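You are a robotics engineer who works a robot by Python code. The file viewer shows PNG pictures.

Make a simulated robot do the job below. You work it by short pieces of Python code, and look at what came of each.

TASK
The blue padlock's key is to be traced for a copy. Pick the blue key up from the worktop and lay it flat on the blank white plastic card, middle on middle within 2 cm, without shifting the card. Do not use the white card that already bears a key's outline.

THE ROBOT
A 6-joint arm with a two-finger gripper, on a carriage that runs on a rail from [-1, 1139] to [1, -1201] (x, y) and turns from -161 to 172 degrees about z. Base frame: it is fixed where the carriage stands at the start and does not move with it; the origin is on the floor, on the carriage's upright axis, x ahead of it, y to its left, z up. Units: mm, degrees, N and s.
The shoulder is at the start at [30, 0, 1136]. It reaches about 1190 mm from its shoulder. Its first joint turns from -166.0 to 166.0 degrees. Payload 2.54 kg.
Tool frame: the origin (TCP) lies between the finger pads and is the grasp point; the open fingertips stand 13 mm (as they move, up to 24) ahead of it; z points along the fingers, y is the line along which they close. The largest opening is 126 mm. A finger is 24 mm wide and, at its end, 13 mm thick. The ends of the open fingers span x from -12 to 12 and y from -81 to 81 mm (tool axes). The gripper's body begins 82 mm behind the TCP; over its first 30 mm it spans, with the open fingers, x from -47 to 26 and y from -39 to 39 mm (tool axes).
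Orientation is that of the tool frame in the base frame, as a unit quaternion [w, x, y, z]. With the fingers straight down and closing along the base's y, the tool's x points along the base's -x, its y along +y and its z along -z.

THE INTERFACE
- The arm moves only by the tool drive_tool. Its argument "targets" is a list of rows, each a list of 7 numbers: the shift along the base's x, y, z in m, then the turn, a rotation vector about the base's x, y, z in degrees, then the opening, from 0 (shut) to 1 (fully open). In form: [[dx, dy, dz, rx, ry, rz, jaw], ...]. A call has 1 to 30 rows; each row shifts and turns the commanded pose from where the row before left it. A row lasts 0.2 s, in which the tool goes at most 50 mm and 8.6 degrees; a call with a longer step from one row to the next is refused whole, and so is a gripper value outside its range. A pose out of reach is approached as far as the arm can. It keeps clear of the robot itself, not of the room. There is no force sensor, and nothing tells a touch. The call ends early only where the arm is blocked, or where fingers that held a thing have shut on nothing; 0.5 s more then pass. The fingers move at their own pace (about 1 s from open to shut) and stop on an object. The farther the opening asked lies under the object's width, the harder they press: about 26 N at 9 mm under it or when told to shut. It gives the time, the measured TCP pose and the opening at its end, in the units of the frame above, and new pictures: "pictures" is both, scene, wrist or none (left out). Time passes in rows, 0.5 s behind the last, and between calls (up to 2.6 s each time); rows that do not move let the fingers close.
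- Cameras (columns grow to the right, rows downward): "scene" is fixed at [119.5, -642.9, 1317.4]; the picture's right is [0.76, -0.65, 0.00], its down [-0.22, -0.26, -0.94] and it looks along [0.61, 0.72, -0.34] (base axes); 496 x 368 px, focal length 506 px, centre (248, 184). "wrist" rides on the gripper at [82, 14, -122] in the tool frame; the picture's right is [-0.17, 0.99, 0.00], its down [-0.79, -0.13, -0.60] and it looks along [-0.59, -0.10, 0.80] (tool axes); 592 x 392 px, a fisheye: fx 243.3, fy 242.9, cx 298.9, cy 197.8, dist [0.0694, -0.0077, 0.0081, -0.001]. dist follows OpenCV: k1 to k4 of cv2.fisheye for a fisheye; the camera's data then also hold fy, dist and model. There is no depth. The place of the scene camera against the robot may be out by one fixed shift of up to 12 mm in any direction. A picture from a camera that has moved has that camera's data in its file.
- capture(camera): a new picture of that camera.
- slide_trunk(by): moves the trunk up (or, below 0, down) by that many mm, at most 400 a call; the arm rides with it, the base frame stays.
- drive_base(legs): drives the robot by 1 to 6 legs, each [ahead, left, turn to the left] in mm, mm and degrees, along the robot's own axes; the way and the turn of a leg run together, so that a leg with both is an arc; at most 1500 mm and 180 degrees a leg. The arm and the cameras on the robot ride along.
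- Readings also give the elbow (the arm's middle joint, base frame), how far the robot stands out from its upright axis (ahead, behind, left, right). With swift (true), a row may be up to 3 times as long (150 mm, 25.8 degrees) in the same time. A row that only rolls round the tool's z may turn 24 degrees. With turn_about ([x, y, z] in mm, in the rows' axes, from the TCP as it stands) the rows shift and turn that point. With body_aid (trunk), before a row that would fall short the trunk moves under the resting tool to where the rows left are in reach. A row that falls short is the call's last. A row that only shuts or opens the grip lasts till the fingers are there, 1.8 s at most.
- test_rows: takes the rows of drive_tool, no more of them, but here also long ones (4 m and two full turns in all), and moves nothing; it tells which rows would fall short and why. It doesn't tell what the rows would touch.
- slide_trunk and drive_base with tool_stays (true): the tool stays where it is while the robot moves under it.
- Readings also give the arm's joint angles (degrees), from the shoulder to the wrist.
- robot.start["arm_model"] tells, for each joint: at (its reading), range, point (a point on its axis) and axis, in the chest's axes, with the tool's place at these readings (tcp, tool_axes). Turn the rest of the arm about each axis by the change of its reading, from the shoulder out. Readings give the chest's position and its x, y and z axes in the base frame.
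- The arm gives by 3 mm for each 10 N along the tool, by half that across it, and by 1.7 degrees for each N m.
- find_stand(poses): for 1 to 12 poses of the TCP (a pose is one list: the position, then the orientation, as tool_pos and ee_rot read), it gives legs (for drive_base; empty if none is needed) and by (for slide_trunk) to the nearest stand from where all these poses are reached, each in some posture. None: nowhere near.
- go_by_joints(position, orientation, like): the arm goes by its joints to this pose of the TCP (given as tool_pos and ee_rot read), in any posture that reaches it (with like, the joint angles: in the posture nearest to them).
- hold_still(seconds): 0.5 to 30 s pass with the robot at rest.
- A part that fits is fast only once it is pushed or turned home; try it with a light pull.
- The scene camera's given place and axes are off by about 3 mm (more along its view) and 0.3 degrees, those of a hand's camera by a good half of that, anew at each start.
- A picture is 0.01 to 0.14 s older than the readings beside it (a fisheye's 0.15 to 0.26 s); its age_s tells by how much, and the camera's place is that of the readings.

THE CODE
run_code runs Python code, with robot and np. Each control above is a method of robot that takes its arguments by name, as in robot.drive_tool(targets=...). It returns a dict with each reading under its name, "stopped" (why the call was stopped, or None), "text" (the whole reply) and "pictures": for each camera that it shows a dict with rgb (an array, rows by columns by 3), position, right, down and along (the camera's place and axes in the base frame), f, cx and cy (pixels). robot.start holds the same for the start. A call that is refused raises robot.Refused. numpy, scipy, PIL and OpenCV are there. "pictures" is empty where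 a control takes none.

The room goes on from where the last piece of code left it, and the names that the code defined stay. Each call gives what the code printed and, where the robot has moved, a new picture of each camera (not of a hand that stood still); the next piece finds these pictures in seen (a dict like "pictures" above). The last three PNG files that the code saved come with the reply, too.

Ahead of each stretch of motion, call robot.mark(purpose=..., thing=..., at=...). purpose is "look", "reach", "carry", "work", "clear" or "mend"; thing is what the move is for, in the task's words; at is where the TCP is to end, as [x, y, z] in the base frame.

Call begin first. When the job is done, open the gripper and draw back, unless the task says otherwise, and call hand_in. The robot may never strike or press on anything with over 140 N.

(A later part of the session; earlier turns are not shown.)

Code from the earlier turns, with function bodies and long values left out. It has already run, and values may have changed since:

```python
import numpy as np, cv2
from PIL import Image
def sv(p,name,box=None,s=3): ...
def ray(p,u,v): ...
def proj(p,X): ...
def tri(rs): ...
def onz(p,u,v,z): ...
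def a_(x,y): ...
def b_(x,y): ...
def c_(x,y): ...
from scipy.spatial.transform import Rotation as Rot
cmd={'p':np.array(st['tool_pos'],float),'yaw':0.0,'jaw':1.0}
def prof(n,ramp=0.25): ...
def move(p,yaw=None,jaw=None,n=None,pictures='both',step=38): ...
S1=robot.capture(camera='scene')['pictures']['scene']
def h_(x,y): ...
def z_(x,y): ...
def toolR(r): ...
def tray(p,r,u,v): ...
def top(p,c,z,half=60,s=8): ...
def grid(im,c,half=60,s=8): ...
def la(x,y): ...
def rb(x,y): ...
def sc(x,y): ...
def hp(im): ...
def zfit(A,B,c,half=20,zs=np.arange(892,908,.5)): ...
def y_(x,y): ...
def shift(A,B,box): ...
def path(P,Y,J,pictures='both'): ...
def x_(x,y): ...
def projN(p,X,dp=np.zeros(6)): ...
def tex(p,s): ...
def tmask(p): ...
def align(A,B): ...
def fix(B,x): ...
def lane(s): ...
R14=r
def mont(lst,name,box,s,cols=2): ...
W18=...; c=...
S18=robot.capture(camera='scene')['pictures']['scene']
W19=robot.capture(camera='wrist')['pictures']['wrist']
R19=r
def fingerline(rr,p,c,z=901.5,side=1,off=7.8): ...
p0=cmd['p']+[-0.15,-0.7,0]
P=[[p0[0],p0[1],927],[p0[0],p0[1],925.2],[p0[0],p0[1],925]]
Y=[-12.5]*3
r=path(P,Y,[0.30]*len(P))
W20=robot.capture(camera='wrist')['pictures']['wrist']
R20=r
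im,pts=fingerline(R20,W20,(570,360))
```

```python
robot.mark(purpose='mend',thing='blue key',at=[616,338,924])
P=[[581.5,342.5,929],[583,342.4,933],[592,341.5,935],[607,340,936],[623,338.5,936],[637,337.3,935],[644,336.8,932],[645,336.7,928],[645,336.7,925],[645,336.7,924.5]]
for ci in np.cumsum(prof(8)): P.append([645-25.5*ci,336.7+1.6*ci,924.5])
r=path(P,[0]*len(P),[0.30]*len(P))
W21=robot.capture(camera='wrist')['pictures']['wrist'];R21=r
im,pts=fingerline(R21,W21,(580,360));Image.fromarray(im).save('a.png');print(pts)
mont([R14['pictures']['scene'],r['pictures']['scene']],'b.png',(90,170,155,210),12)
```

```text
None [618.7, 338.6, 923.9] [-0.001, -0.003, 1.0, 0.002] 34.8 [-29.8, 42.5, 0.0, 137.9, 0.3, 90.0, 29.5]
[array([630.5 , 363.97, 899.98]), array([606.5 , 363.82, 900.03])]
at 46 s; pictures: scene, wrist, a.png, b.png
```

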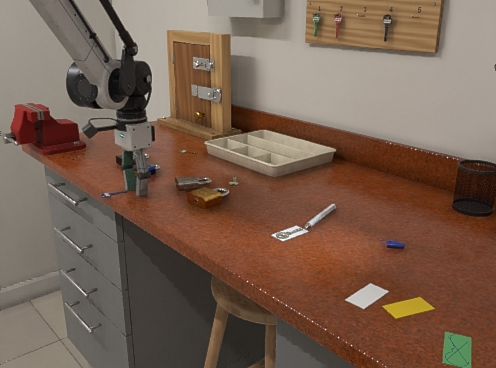

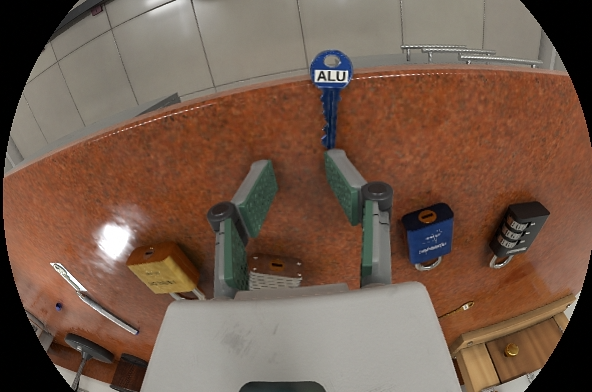

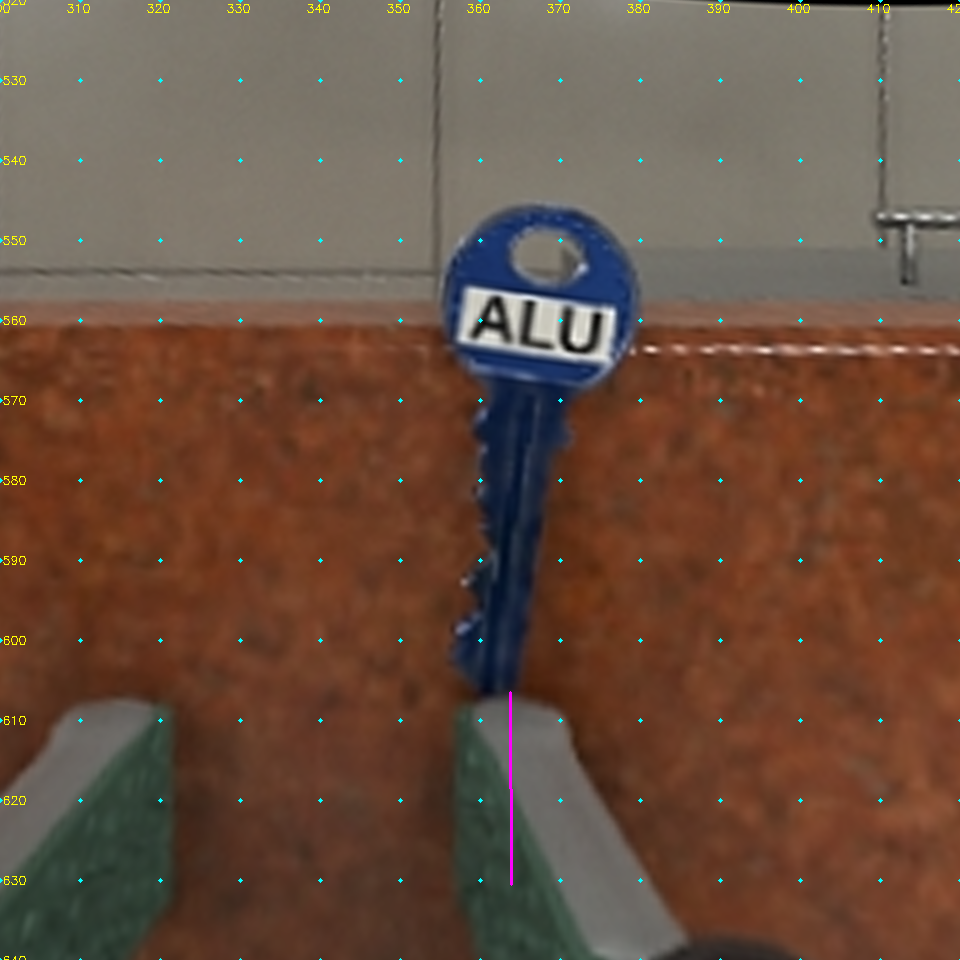

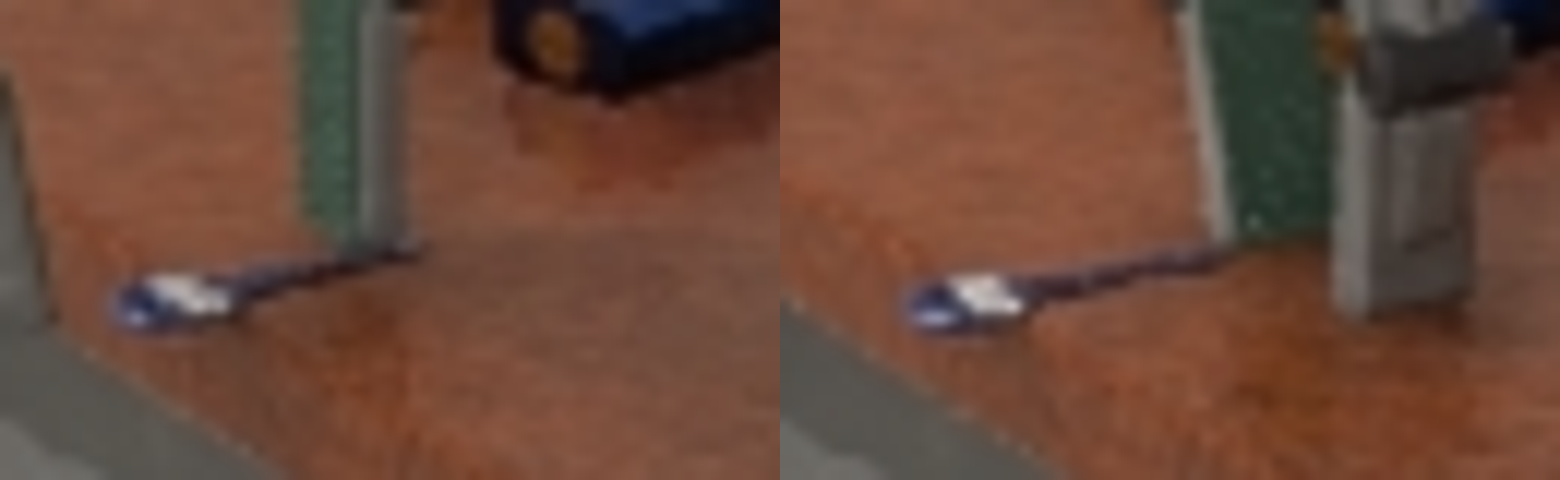

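```python
P=[[618.3,338.4,924.5],[617,338.5,924.6],[616.5,338.6,924.7],[616.5,338.6,924.7],[618.5,338.5,925.2],[620,338.5,929]]
r=path(P,[0]*len(P),[0.30]*len(P),pictures='wrist');R22=r
robot.mark(purpose='reach',thing='blue key',at=[548,368,914.5])
P=[[619,339,935],[612,342,940],[598,347,942],[580,354,942],[563,361,941],[552,365.5,938],[548,367,935],[547.5,367.3,933.5]]
r=path(P,[0]*len(P),[0.30]*len(P))
W23=robot.capture(camera='wrist')['pictures']['wrist'];R23=r
im,pts=fingerline(R23,W23,(570,370));Image.fromarray(im).save('a.png');print(pts)
Image.fromarray(grid(top(R22['pictures']['wrist'],(580,360),901.5),(580,360))).save('b.png')
```

```text
None [618.6, 339.2, 929.7] [-0.002, -0.003, 1.0, 0.002] 34.8 [-29.8, 42.1, 0.0, 137.4, 0.3, 90.0, 29.5]
None [546.9, 367.7, 932.4] [0.0, -0.003, 1.0, 0.002] 34.8 [-35.4, 37.9, 0.0, 141.0, 0.2, 89.8, 35.0]
[array([558.75, 393.07, 908.5 ]), array([534.75, 392.92, 908.5 ])]
at 50 s; pictures: scene, wrist, a.png, b.png
```

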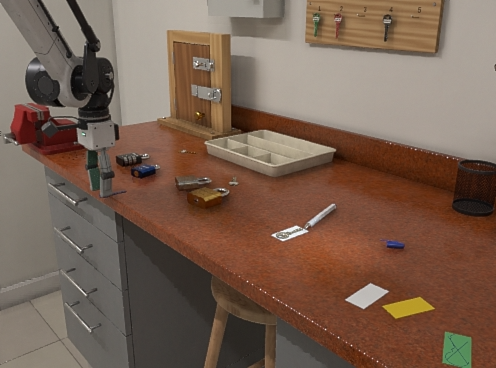

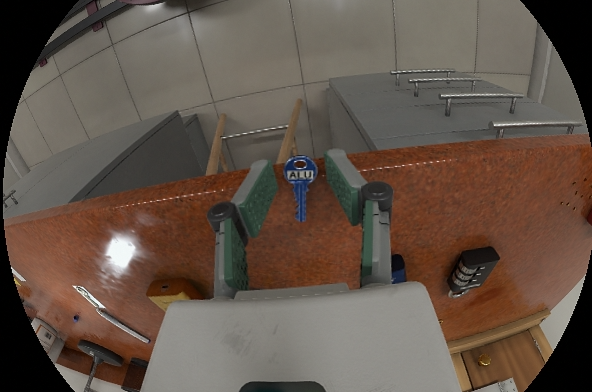

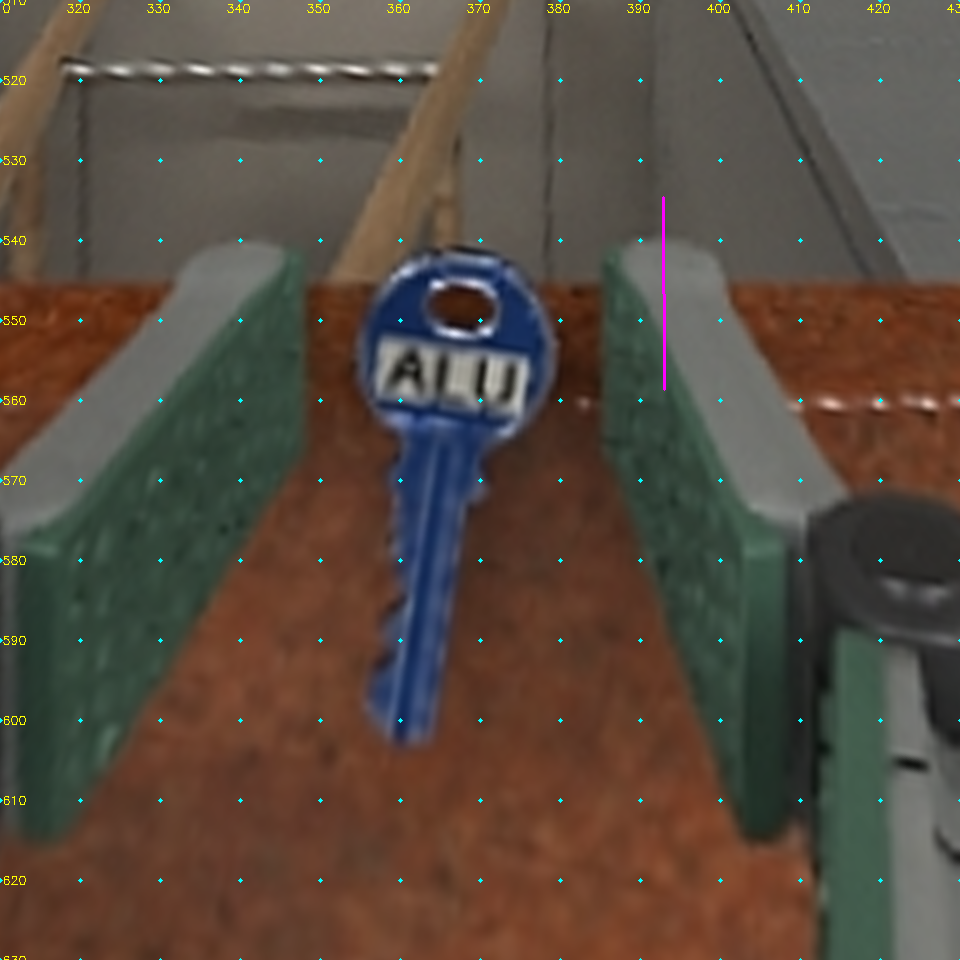

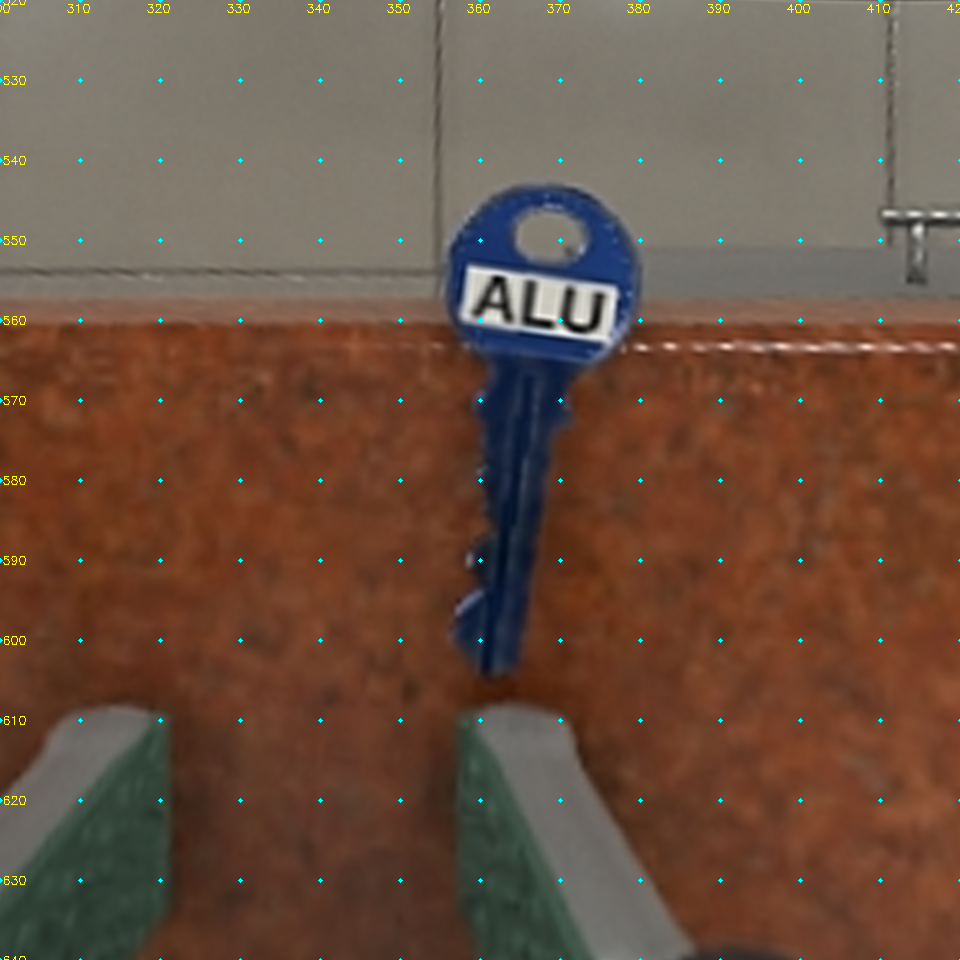

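```python
r=path([[546.5,367.2,930.5],[546.1,367.1,925],[546.1,367.1,919.5],[546.3,367.1,916.5],[546.5,367.1,915.8]],[0]*5,[0.30]*5,pictures='none')
if r['tool_pos'][2]<916.5:
    r=path([cmd['p']]*4,[0]*4,[0.25,0.21,0.178,0.145])
W24=robot.capture(camera='wrist')['pictures']['wrist'];R24=r
sv(W24,'a.png',(220,120,390,250),7)
Image.fromarray(grid(top(W24,(570,370),901.5),(570,370))).save('b.png')
```

```text
None [546.1, 367.3, 914.5] [0.0, -0.003, 1.0, 0.002] 34.8 [-35.4, 39.6, 0.0, 143.1, 0.2, 89.8, 35.1]
None [546.1, 367.3, 914.6] [0.0, -0.003, 1.0, 0.002] 21.1 [-35.4, 39.6, 0.0, 143.1, 0.2, 89.8, 35.1]
at 53 s; pictures: scene, wrist, a.png, b.png
```

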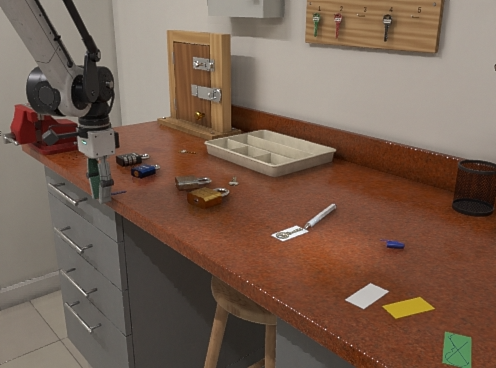

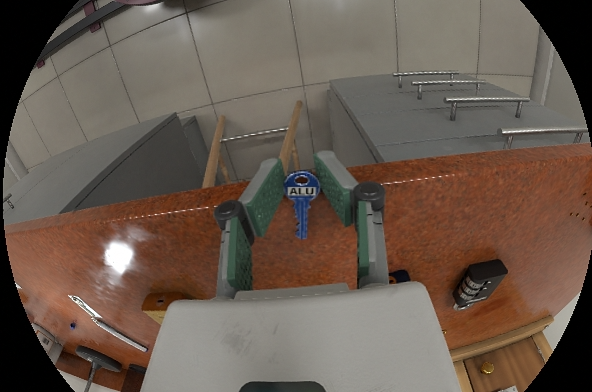

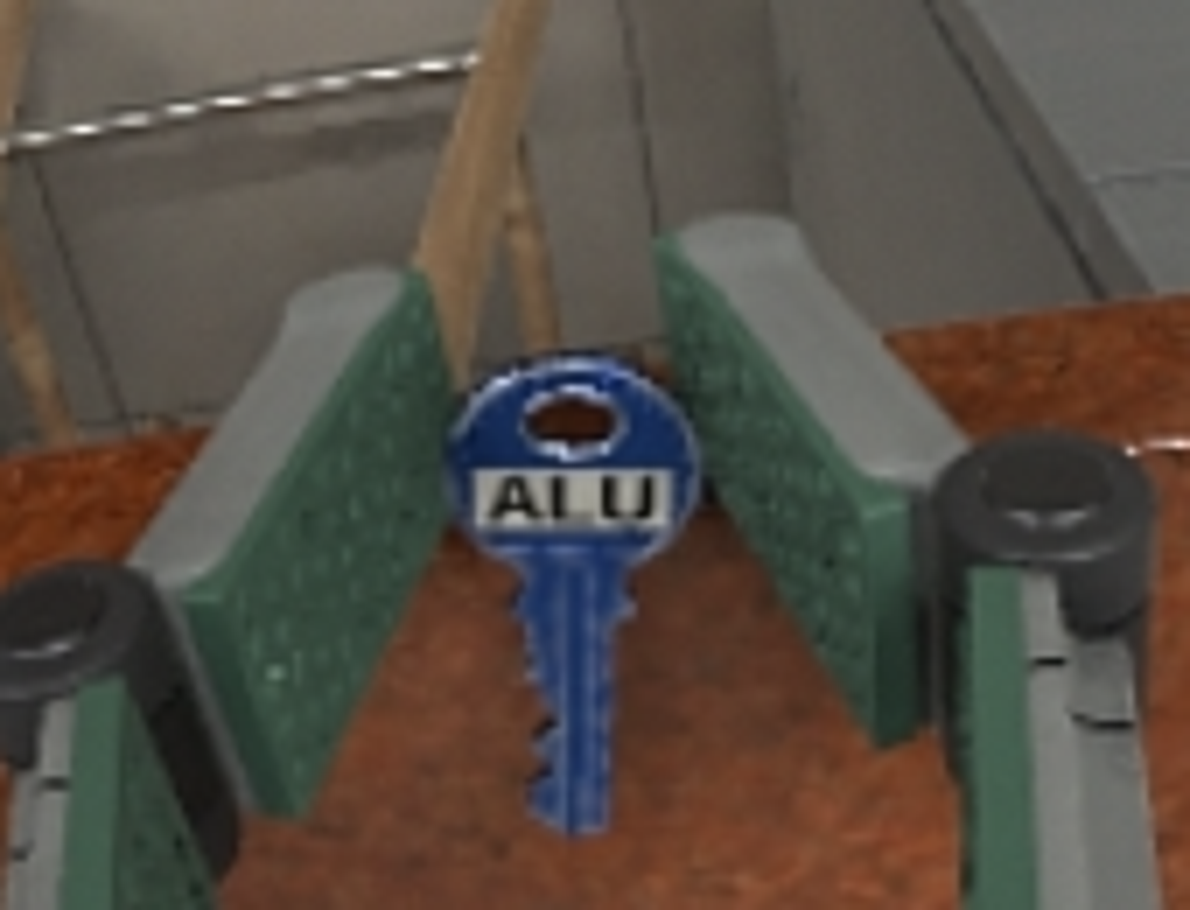

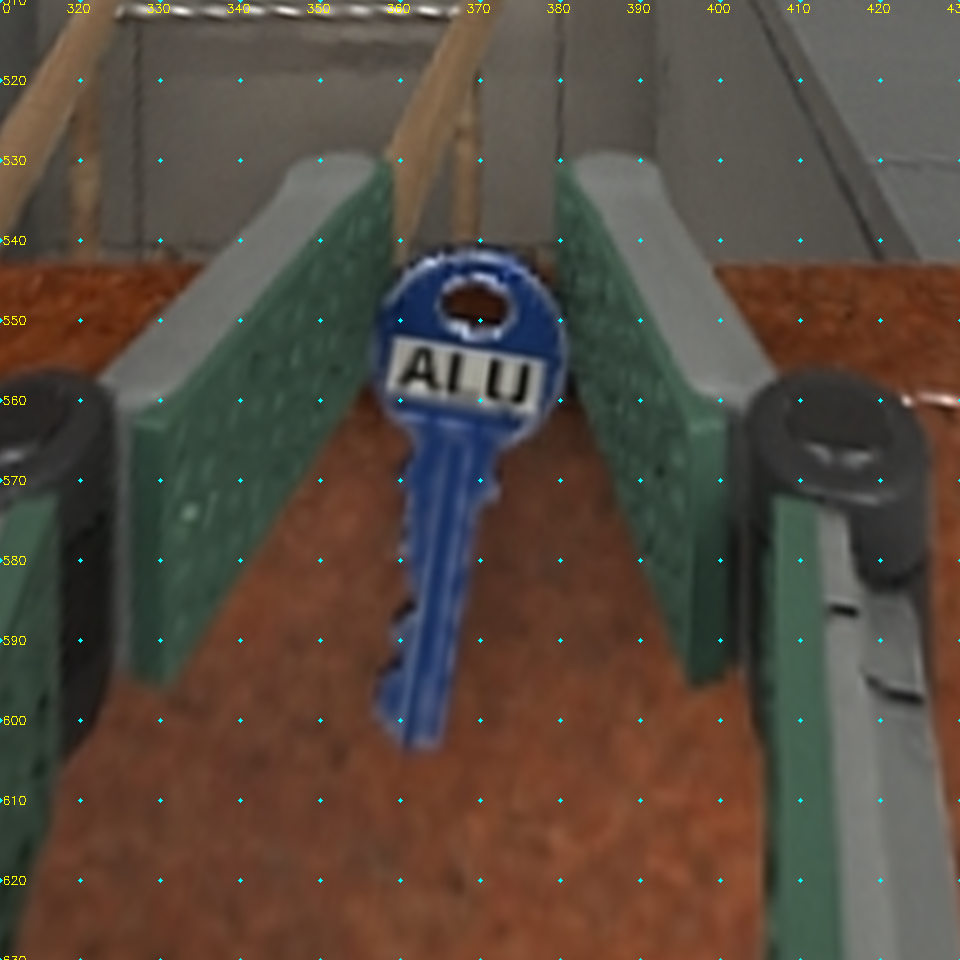

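```python
W24b=seen['wrist']
robot.mark(purpose='carry',thing='blue key',at=[645,-266,925.5])
P=[[546.3,367.1,919],[546.3,367.1,925],[547,367,931],[553,366,934],[566,363,935],[581,357,935],[592,350,935],[596,346,935]]
r=path(P,[0]*8,[0.145]*8)
W25=robot.capture(camera='wrist')['pictures']['wrist'];R25=r
mont([W24,W24b,r['pictures']['wrist'],W25],'a.png',(240,135,370,245),6)
mont([R24['pictures']['scene'],r['pictures']['scene']],'b.png',(80,140,165,210),8)
```

```text
None [595.4, 345.8, 932.6] [0.0, -0.003, 1.0, 0.002] 21.1 [-31.4, 40.1, 0.0, 138.4, 0.3, 89.9, 31.0]
at 55 s; pictures: scene, wrist, a.png, b.png
```

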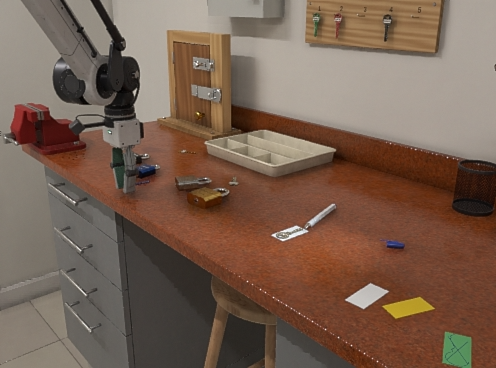

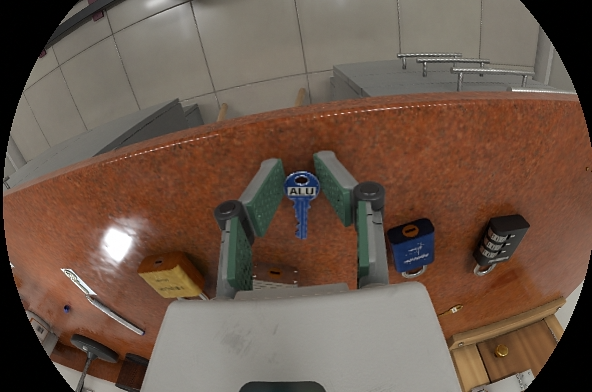

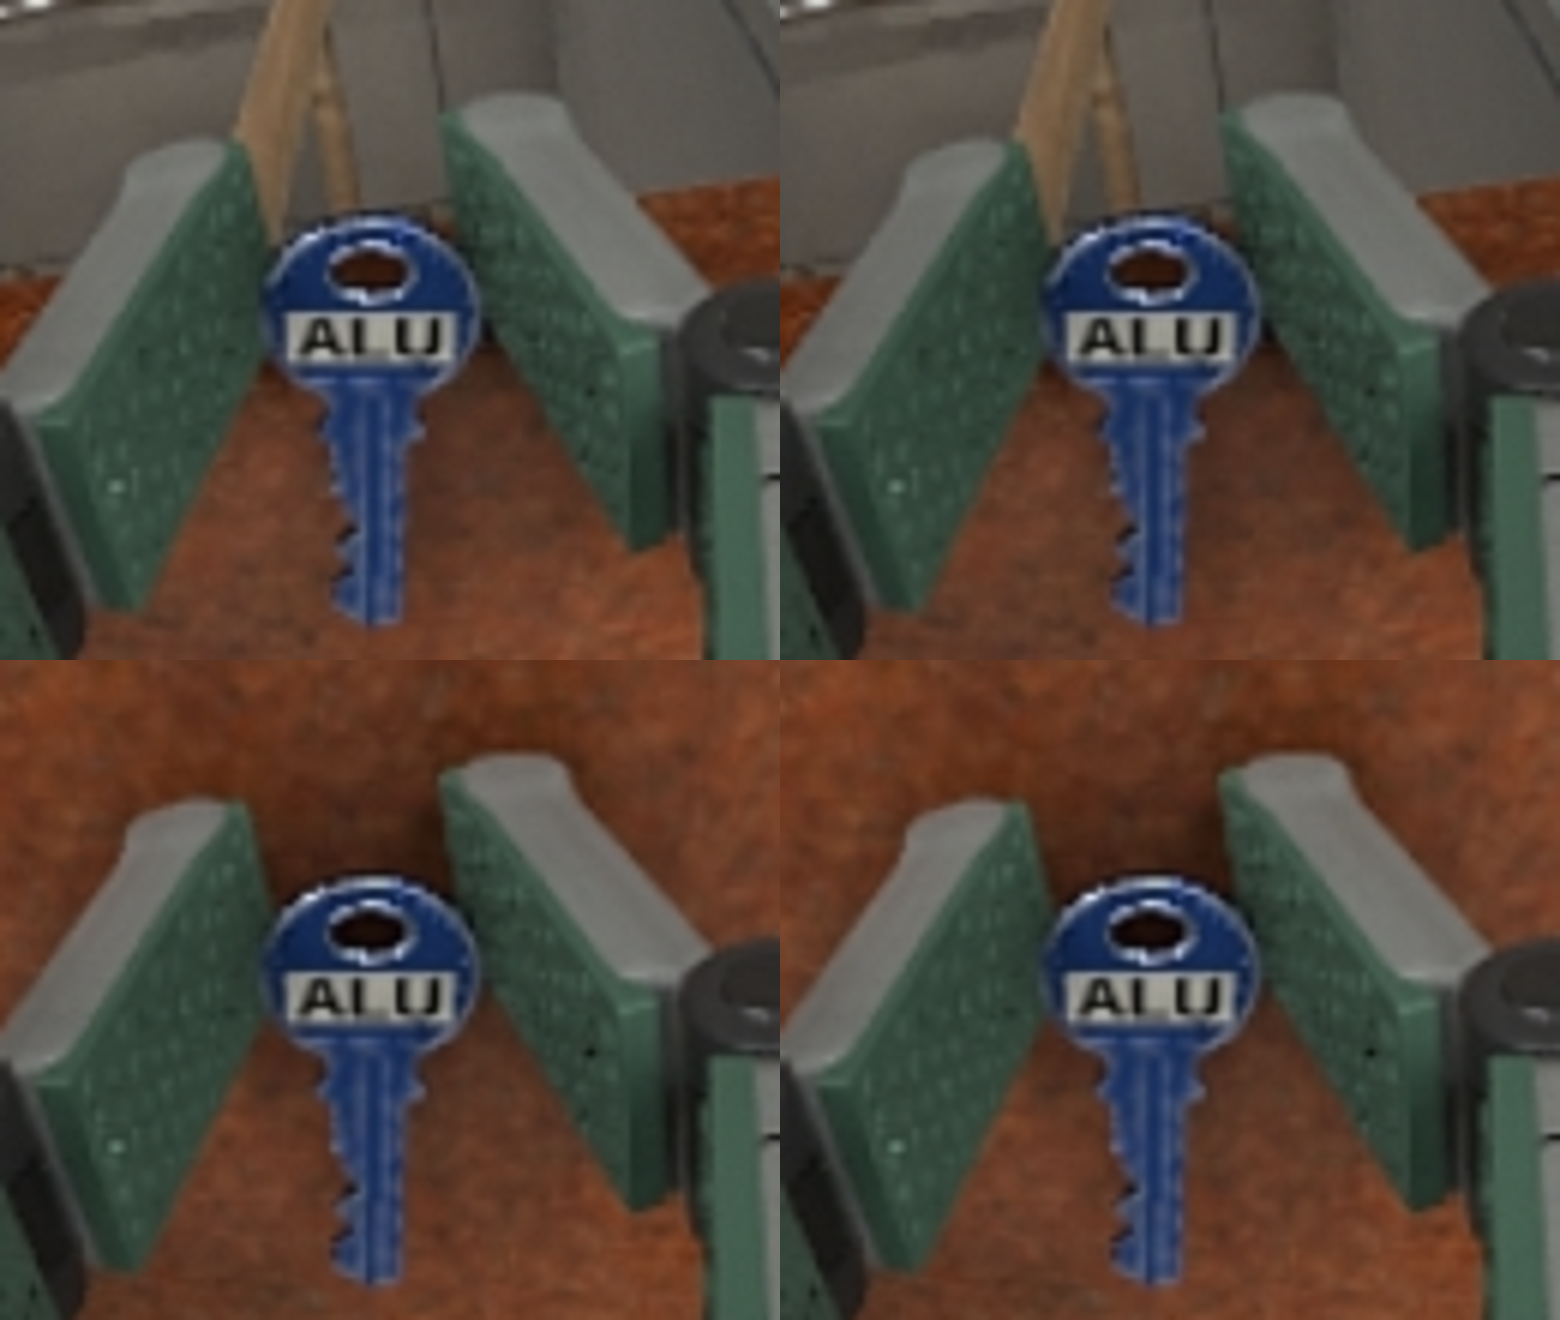

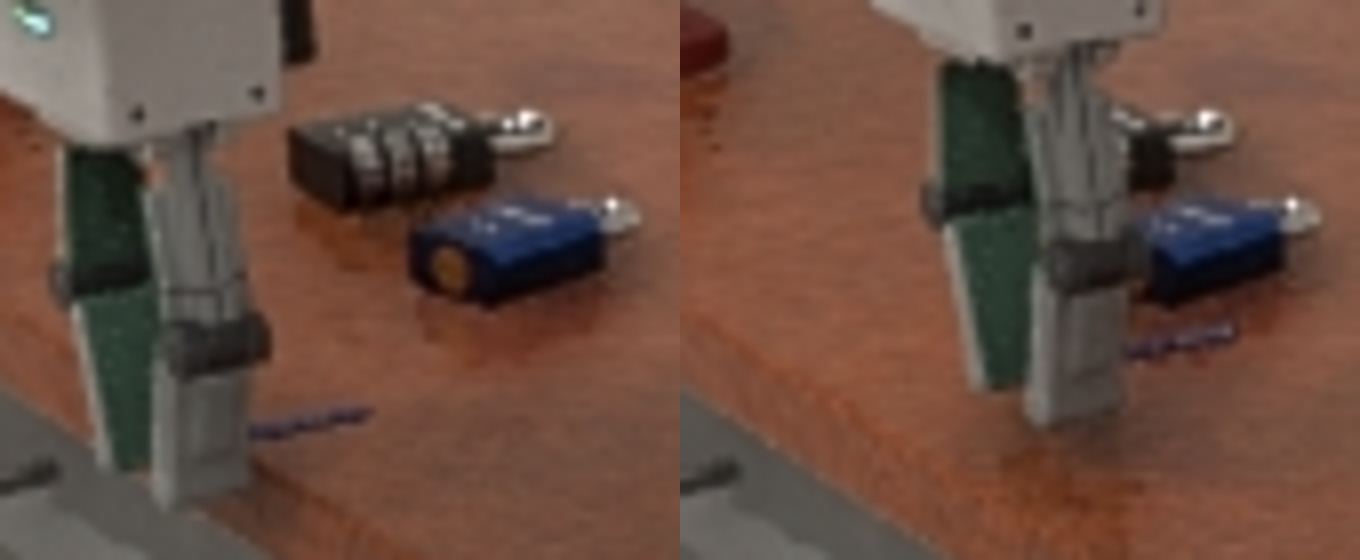

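```python
def RR(yaw,tilt): return Rot.from_euler('ZY',[yaw,tilt],degrees=True)
cmd['R']=RR(0,0)
def pathR(P,Rs,J,pictures='both'):
    rows=[];p=cmd['p'].copy();R=cmd['R']
    for pi,Ri,ji in zip(P,Rs,J):
        rows.append([float(v) for v in [*((np.array(pi)-p)/1000),*(Ri*R.inv()).as_rotvec(degrees=True),ji]]);p=np.array(pi,float);R=Ri
    r=robot.drive_tool(targets=rows,pictures=pictures)
    cmd.update(p=p,R=R,jaw=J[-1])
    print(r['stopped'],r['tool_pos'],r['ee_rot'],r['finger_gap'],r['joint angles']);return r
robot.mark(purpose='carry',thing='blue key',at=[650,-267,929])
c=np.cumsum(prof(24,0.3));p0=cmd['p'].copy()
ss=lambda t:(lambda u:u*u*(3-2*u))(np.clip(t,0,1))
P=[[p0[0]+(651-p0[0])*ss((ci-.3)/.7),p0[1]+(-266.7-p0[1])*ci,935+8*ci+14*np.sin(np.pi*ci)] for ci in c]
Rs=[RR(10*ss((ci-.3)/.7),13.5*ss((ci-.35)/.65)) for ci in c]
r=pathR(P,Rs,[0.145]*24)
W26=robot.capture(camera='wrist')['pictures']['wrist'];R26=r
mont([W25,W26],'a.png',(240,135,370,255),6)
sv(r['pictures']['scene'],'b.png',(310,230,450,330),8)
Image.fromarray(grid(top(W26,(670,-260),900.8),(670,-260))).save('c.png')
```

```text
None [650.1, -266.3, 942.2] [-0.116, -0.09, 0.989, -0.009] 21.1 [20.9, 45.2, 0.0, 132.6, -6.9, 101.5, -31.9]
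at 60 s; pictures: scene, wrist, a.png, b.png, c.png
```

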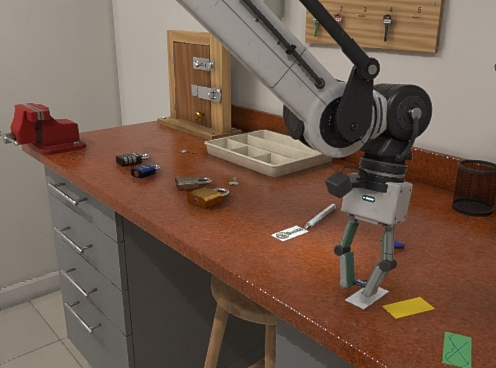

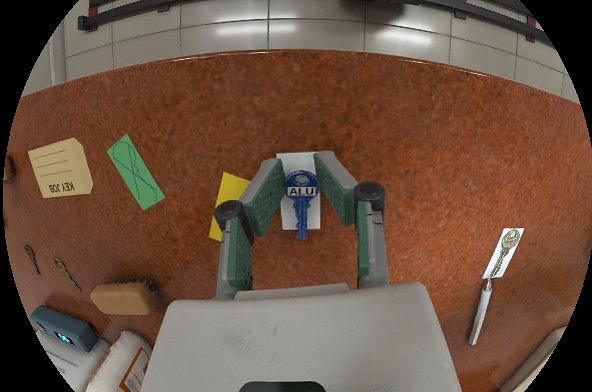

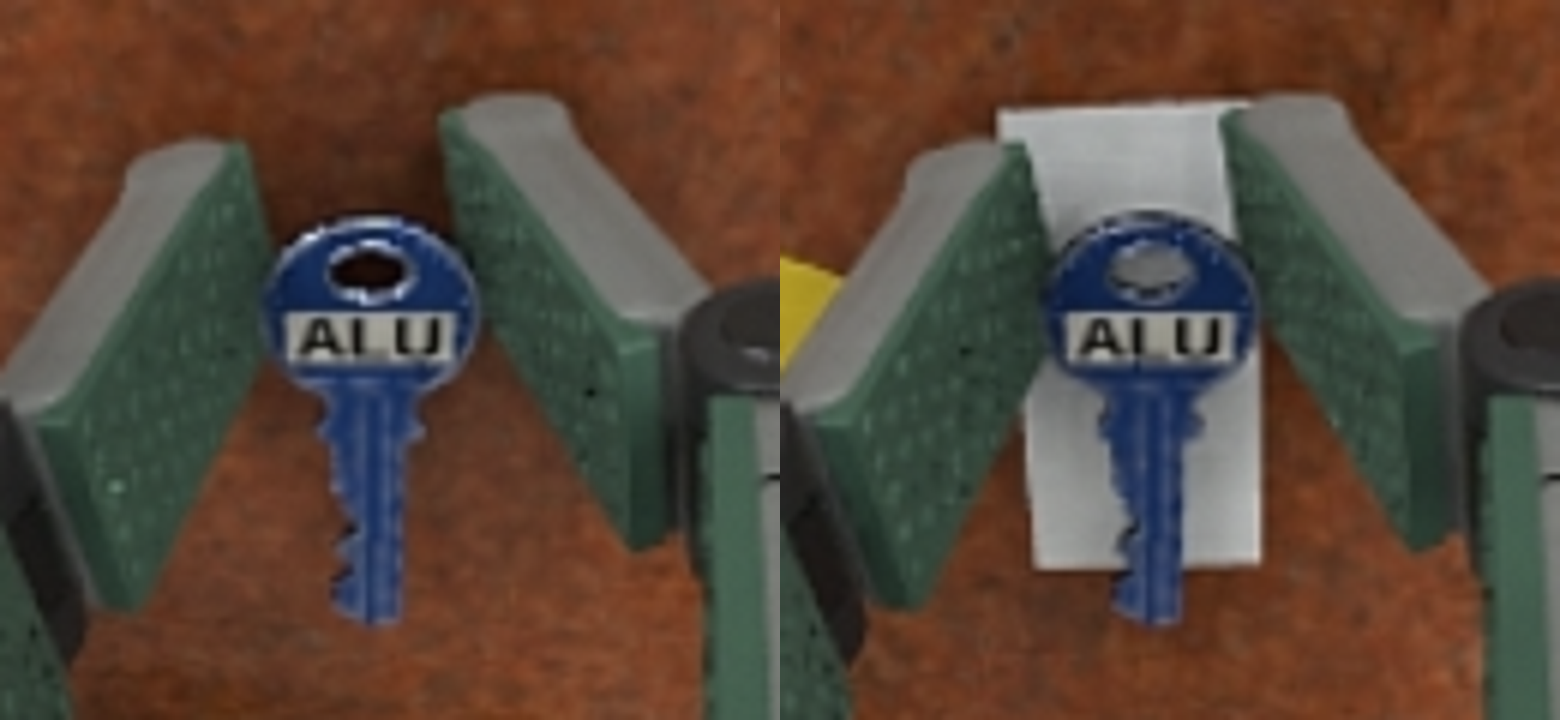

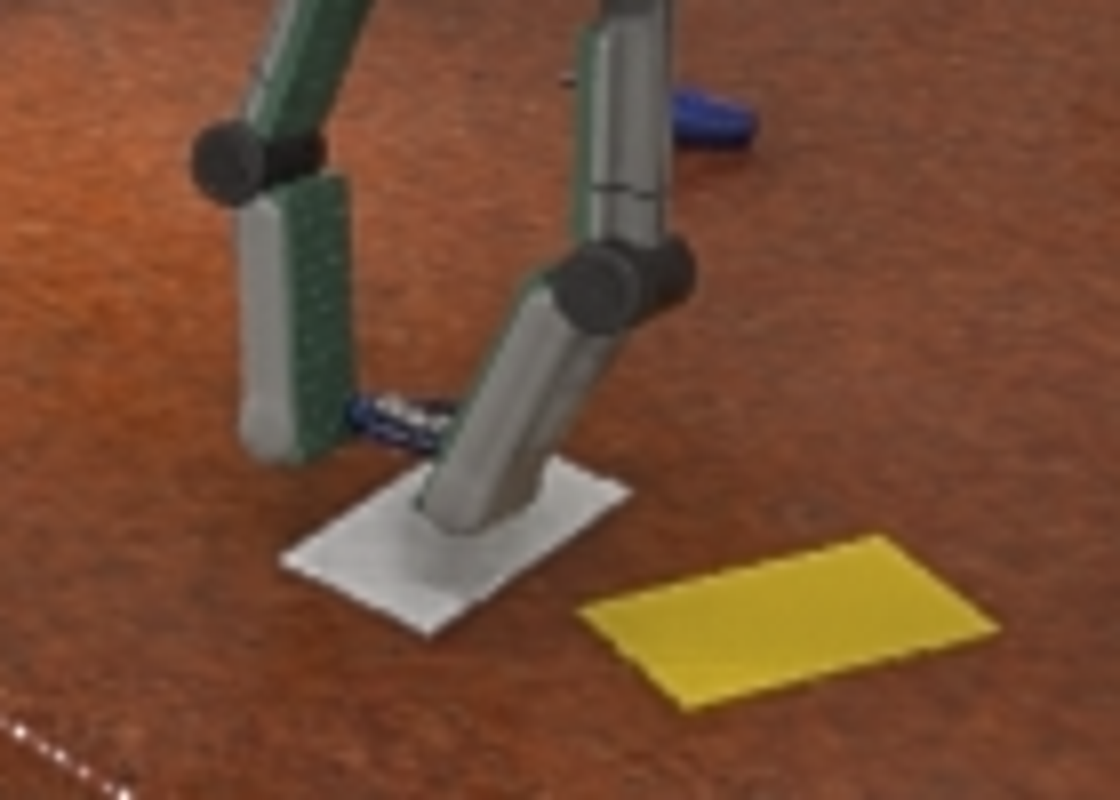

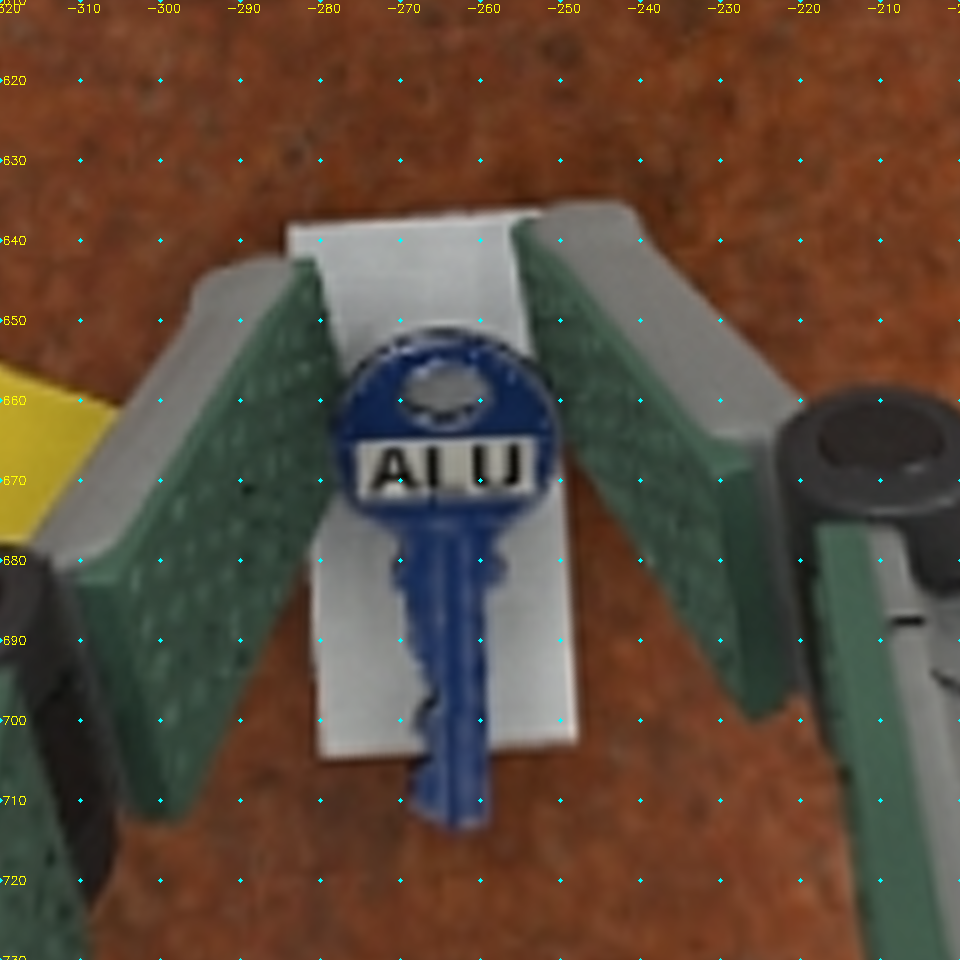

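```python
robot.mark(purpose='carry',thing='blue key',at=[648.3,-268.7,928.8])
p0=cmd['p'].copy();d=np.array([-1.8,-2.4,-13.3])
r=pathR([p0+d*ci for ci in np.cumsum(prof(5,.4))],[cmd['R']]*5,[0.145]*5)
W27=robot.capture(camera='wrist')['pictures']['wrist'];R27=r
mont([W26,W27],'a.png',(240,135,370,255),6)
sv(r['pictures']['scene'],'b.png',(310,230,450,330),8)
```

```text
None [647.3, -267.5, 929.2] [-0.116, -0.09, 0.989, -0.009] 21.1 [21.1, 46.3, 0.0, 134.1, -6.9, 101.5, -32.1]
at 62 s; pictures: scene, wrist, a.png, b.png
```

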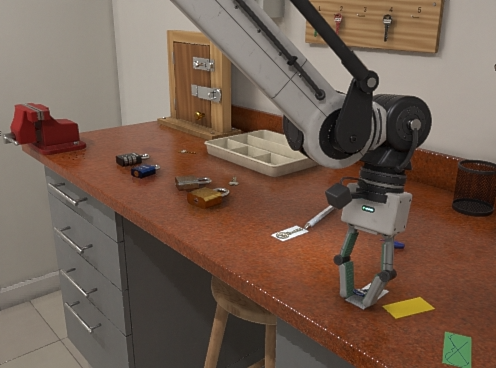

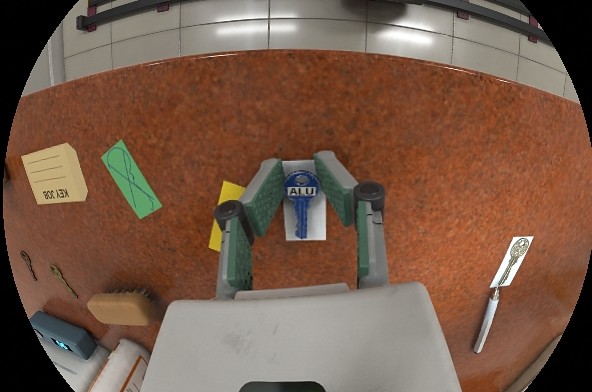

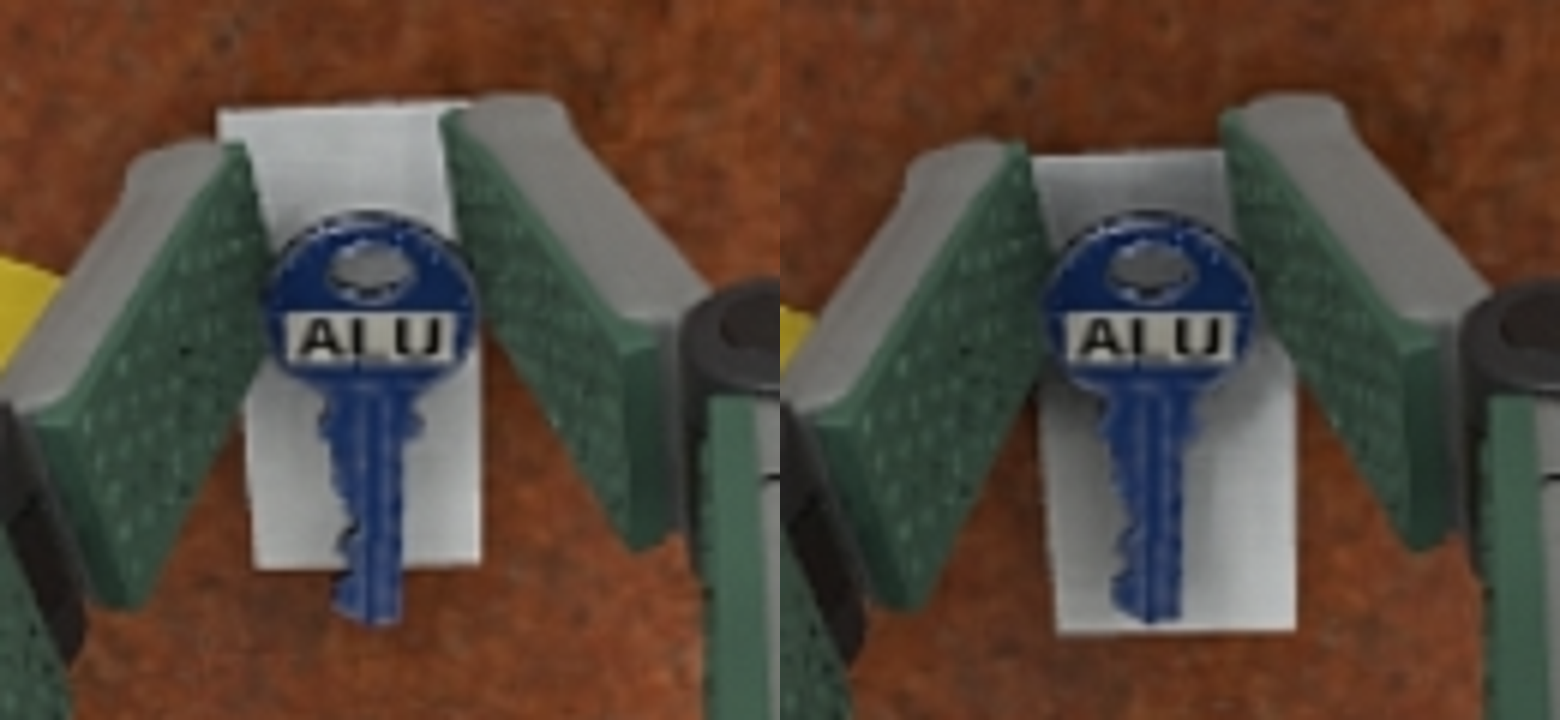

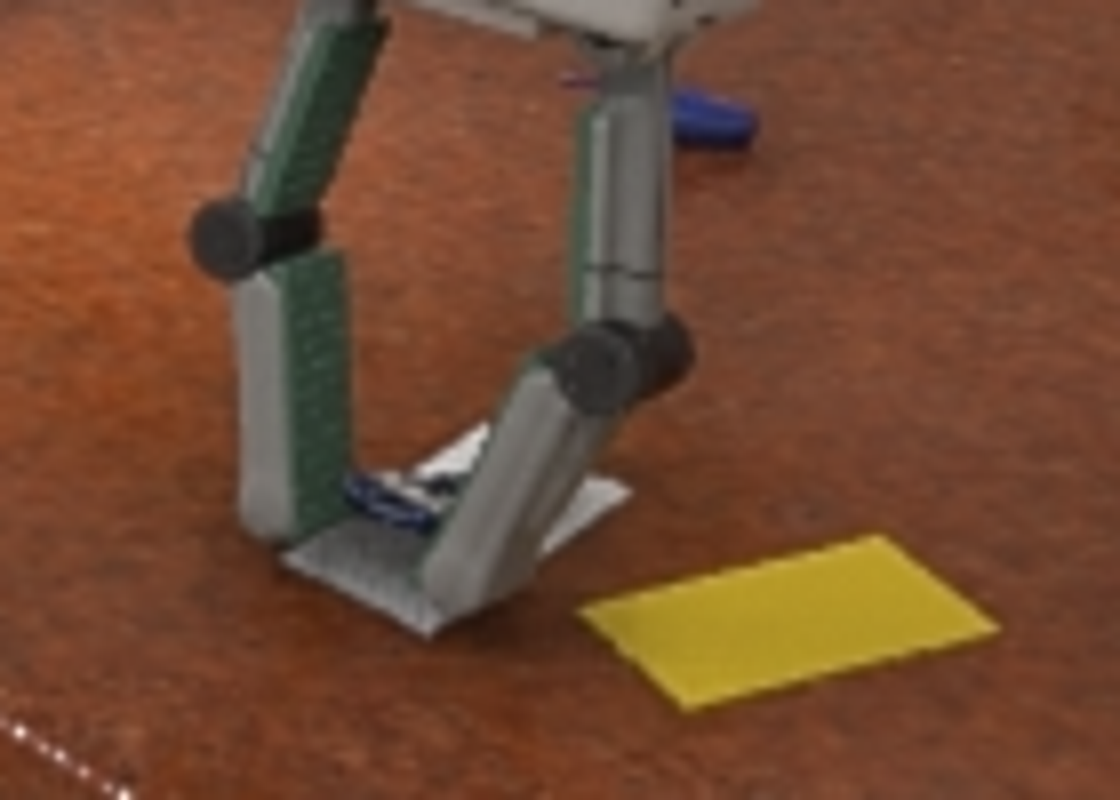

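```python
robot.mark(purpose='clear',thing='blue key',at=[635,-267,1020])
p=cmd['p']+[0,1.3,-0.6]
r=pathR([p]*6,[cmd['R']]*6,[0.145,0.172,0.198,0.224,0.25,0.30])
W28=robot.capture(camera='wrist')['pictures']['wrist'];R28=r
mont([W27,W28],'a.png',(240,135,370,255),6)
sv(r['pictures']['scene'],'b.png',(310,230,450,330),8)
```

```text
None [649.3, -266.7, 927.0] [-0.116, -0.09, 0.989, -0.009] 36.6 [21.0, 46.4, 0.0, 134.1, -6.9, 101.5, -32.0]
at 63 s; pictures: scene, wrist, a.png, b.png
```

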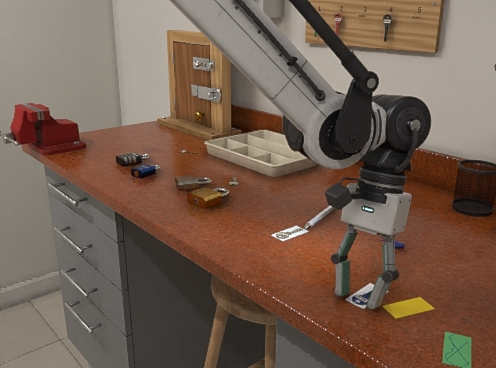

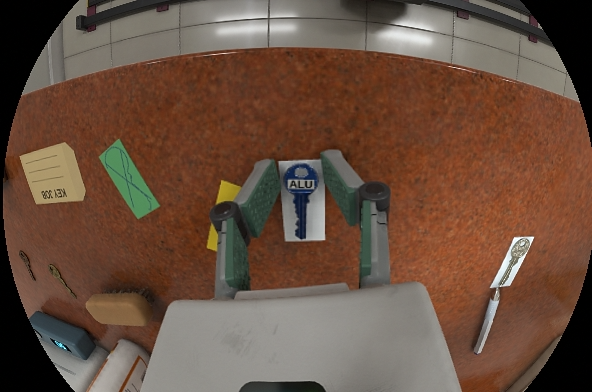

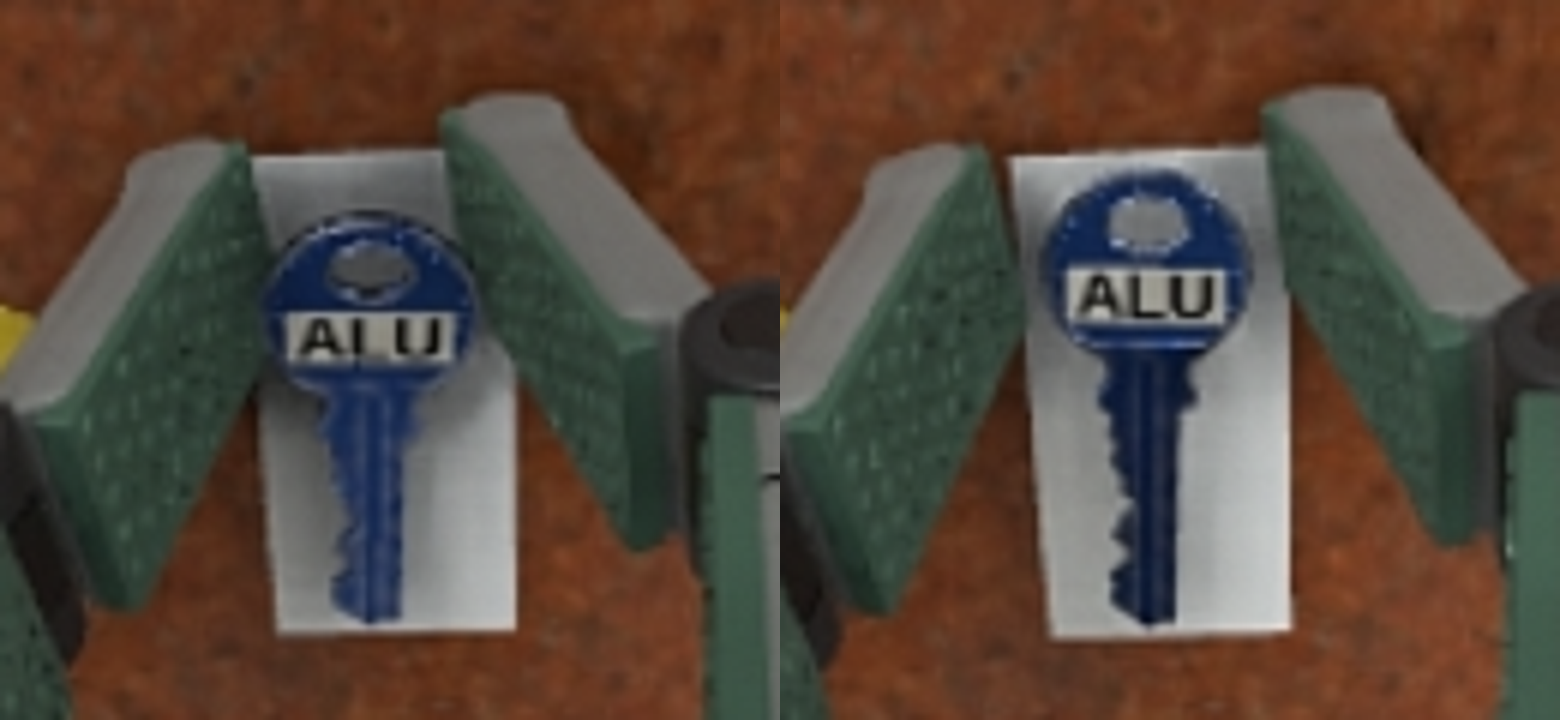

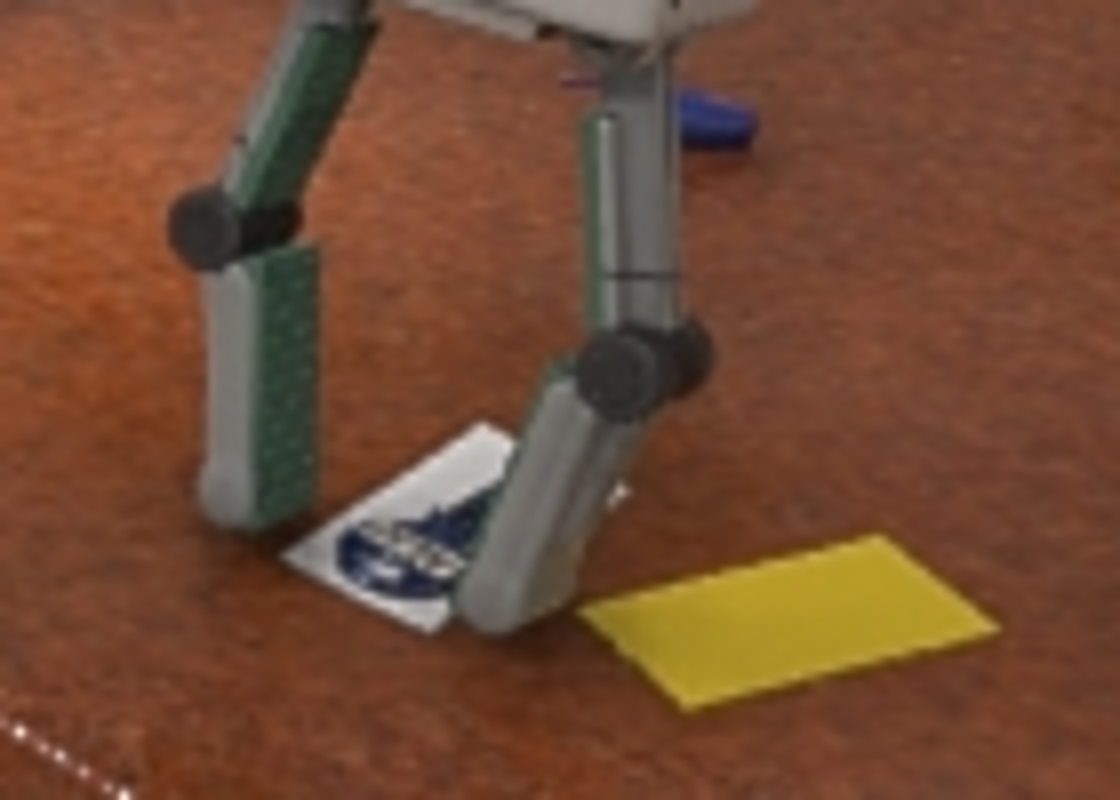

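```python
robot.mark(purpose='clear',thing='blue key',at=[640,-267,1050])
p0=cmd['p'].copy();c=np.cumsum(prof(8,.35))
r=pathR([p0+np.array([-9*ci*ci,0,122*ci]) for ci in c],[RR(10,13.5*(1-ci)) for ci in c],[0.30+0.7*ss((ci-.1)/.9) for ci in c])
W29=robot.capture(camera='wrist')['pictures']['wrist'];S29=robot.capture(camera='scene')['pictures']['scene']
Image.fromarray(grid(top(W29,(670,-260),901.5),(670,-260))).save('a.png')
mont([S1,S29],'b.png',(335,270,445,330),7)
mont([S1,S29],'c.png',(100,130,350,260),3)
```

```text
None [638.2, -265.4, 1050.4] [-0.001, -0.091, 0.996, 0.001] 123.6 [23.7, 30.4, 0.0, 124.9, 0.1, 90.2, -34.1]
at 65 s; pictures: scene, wrist, a.png, b.png, c.png
```

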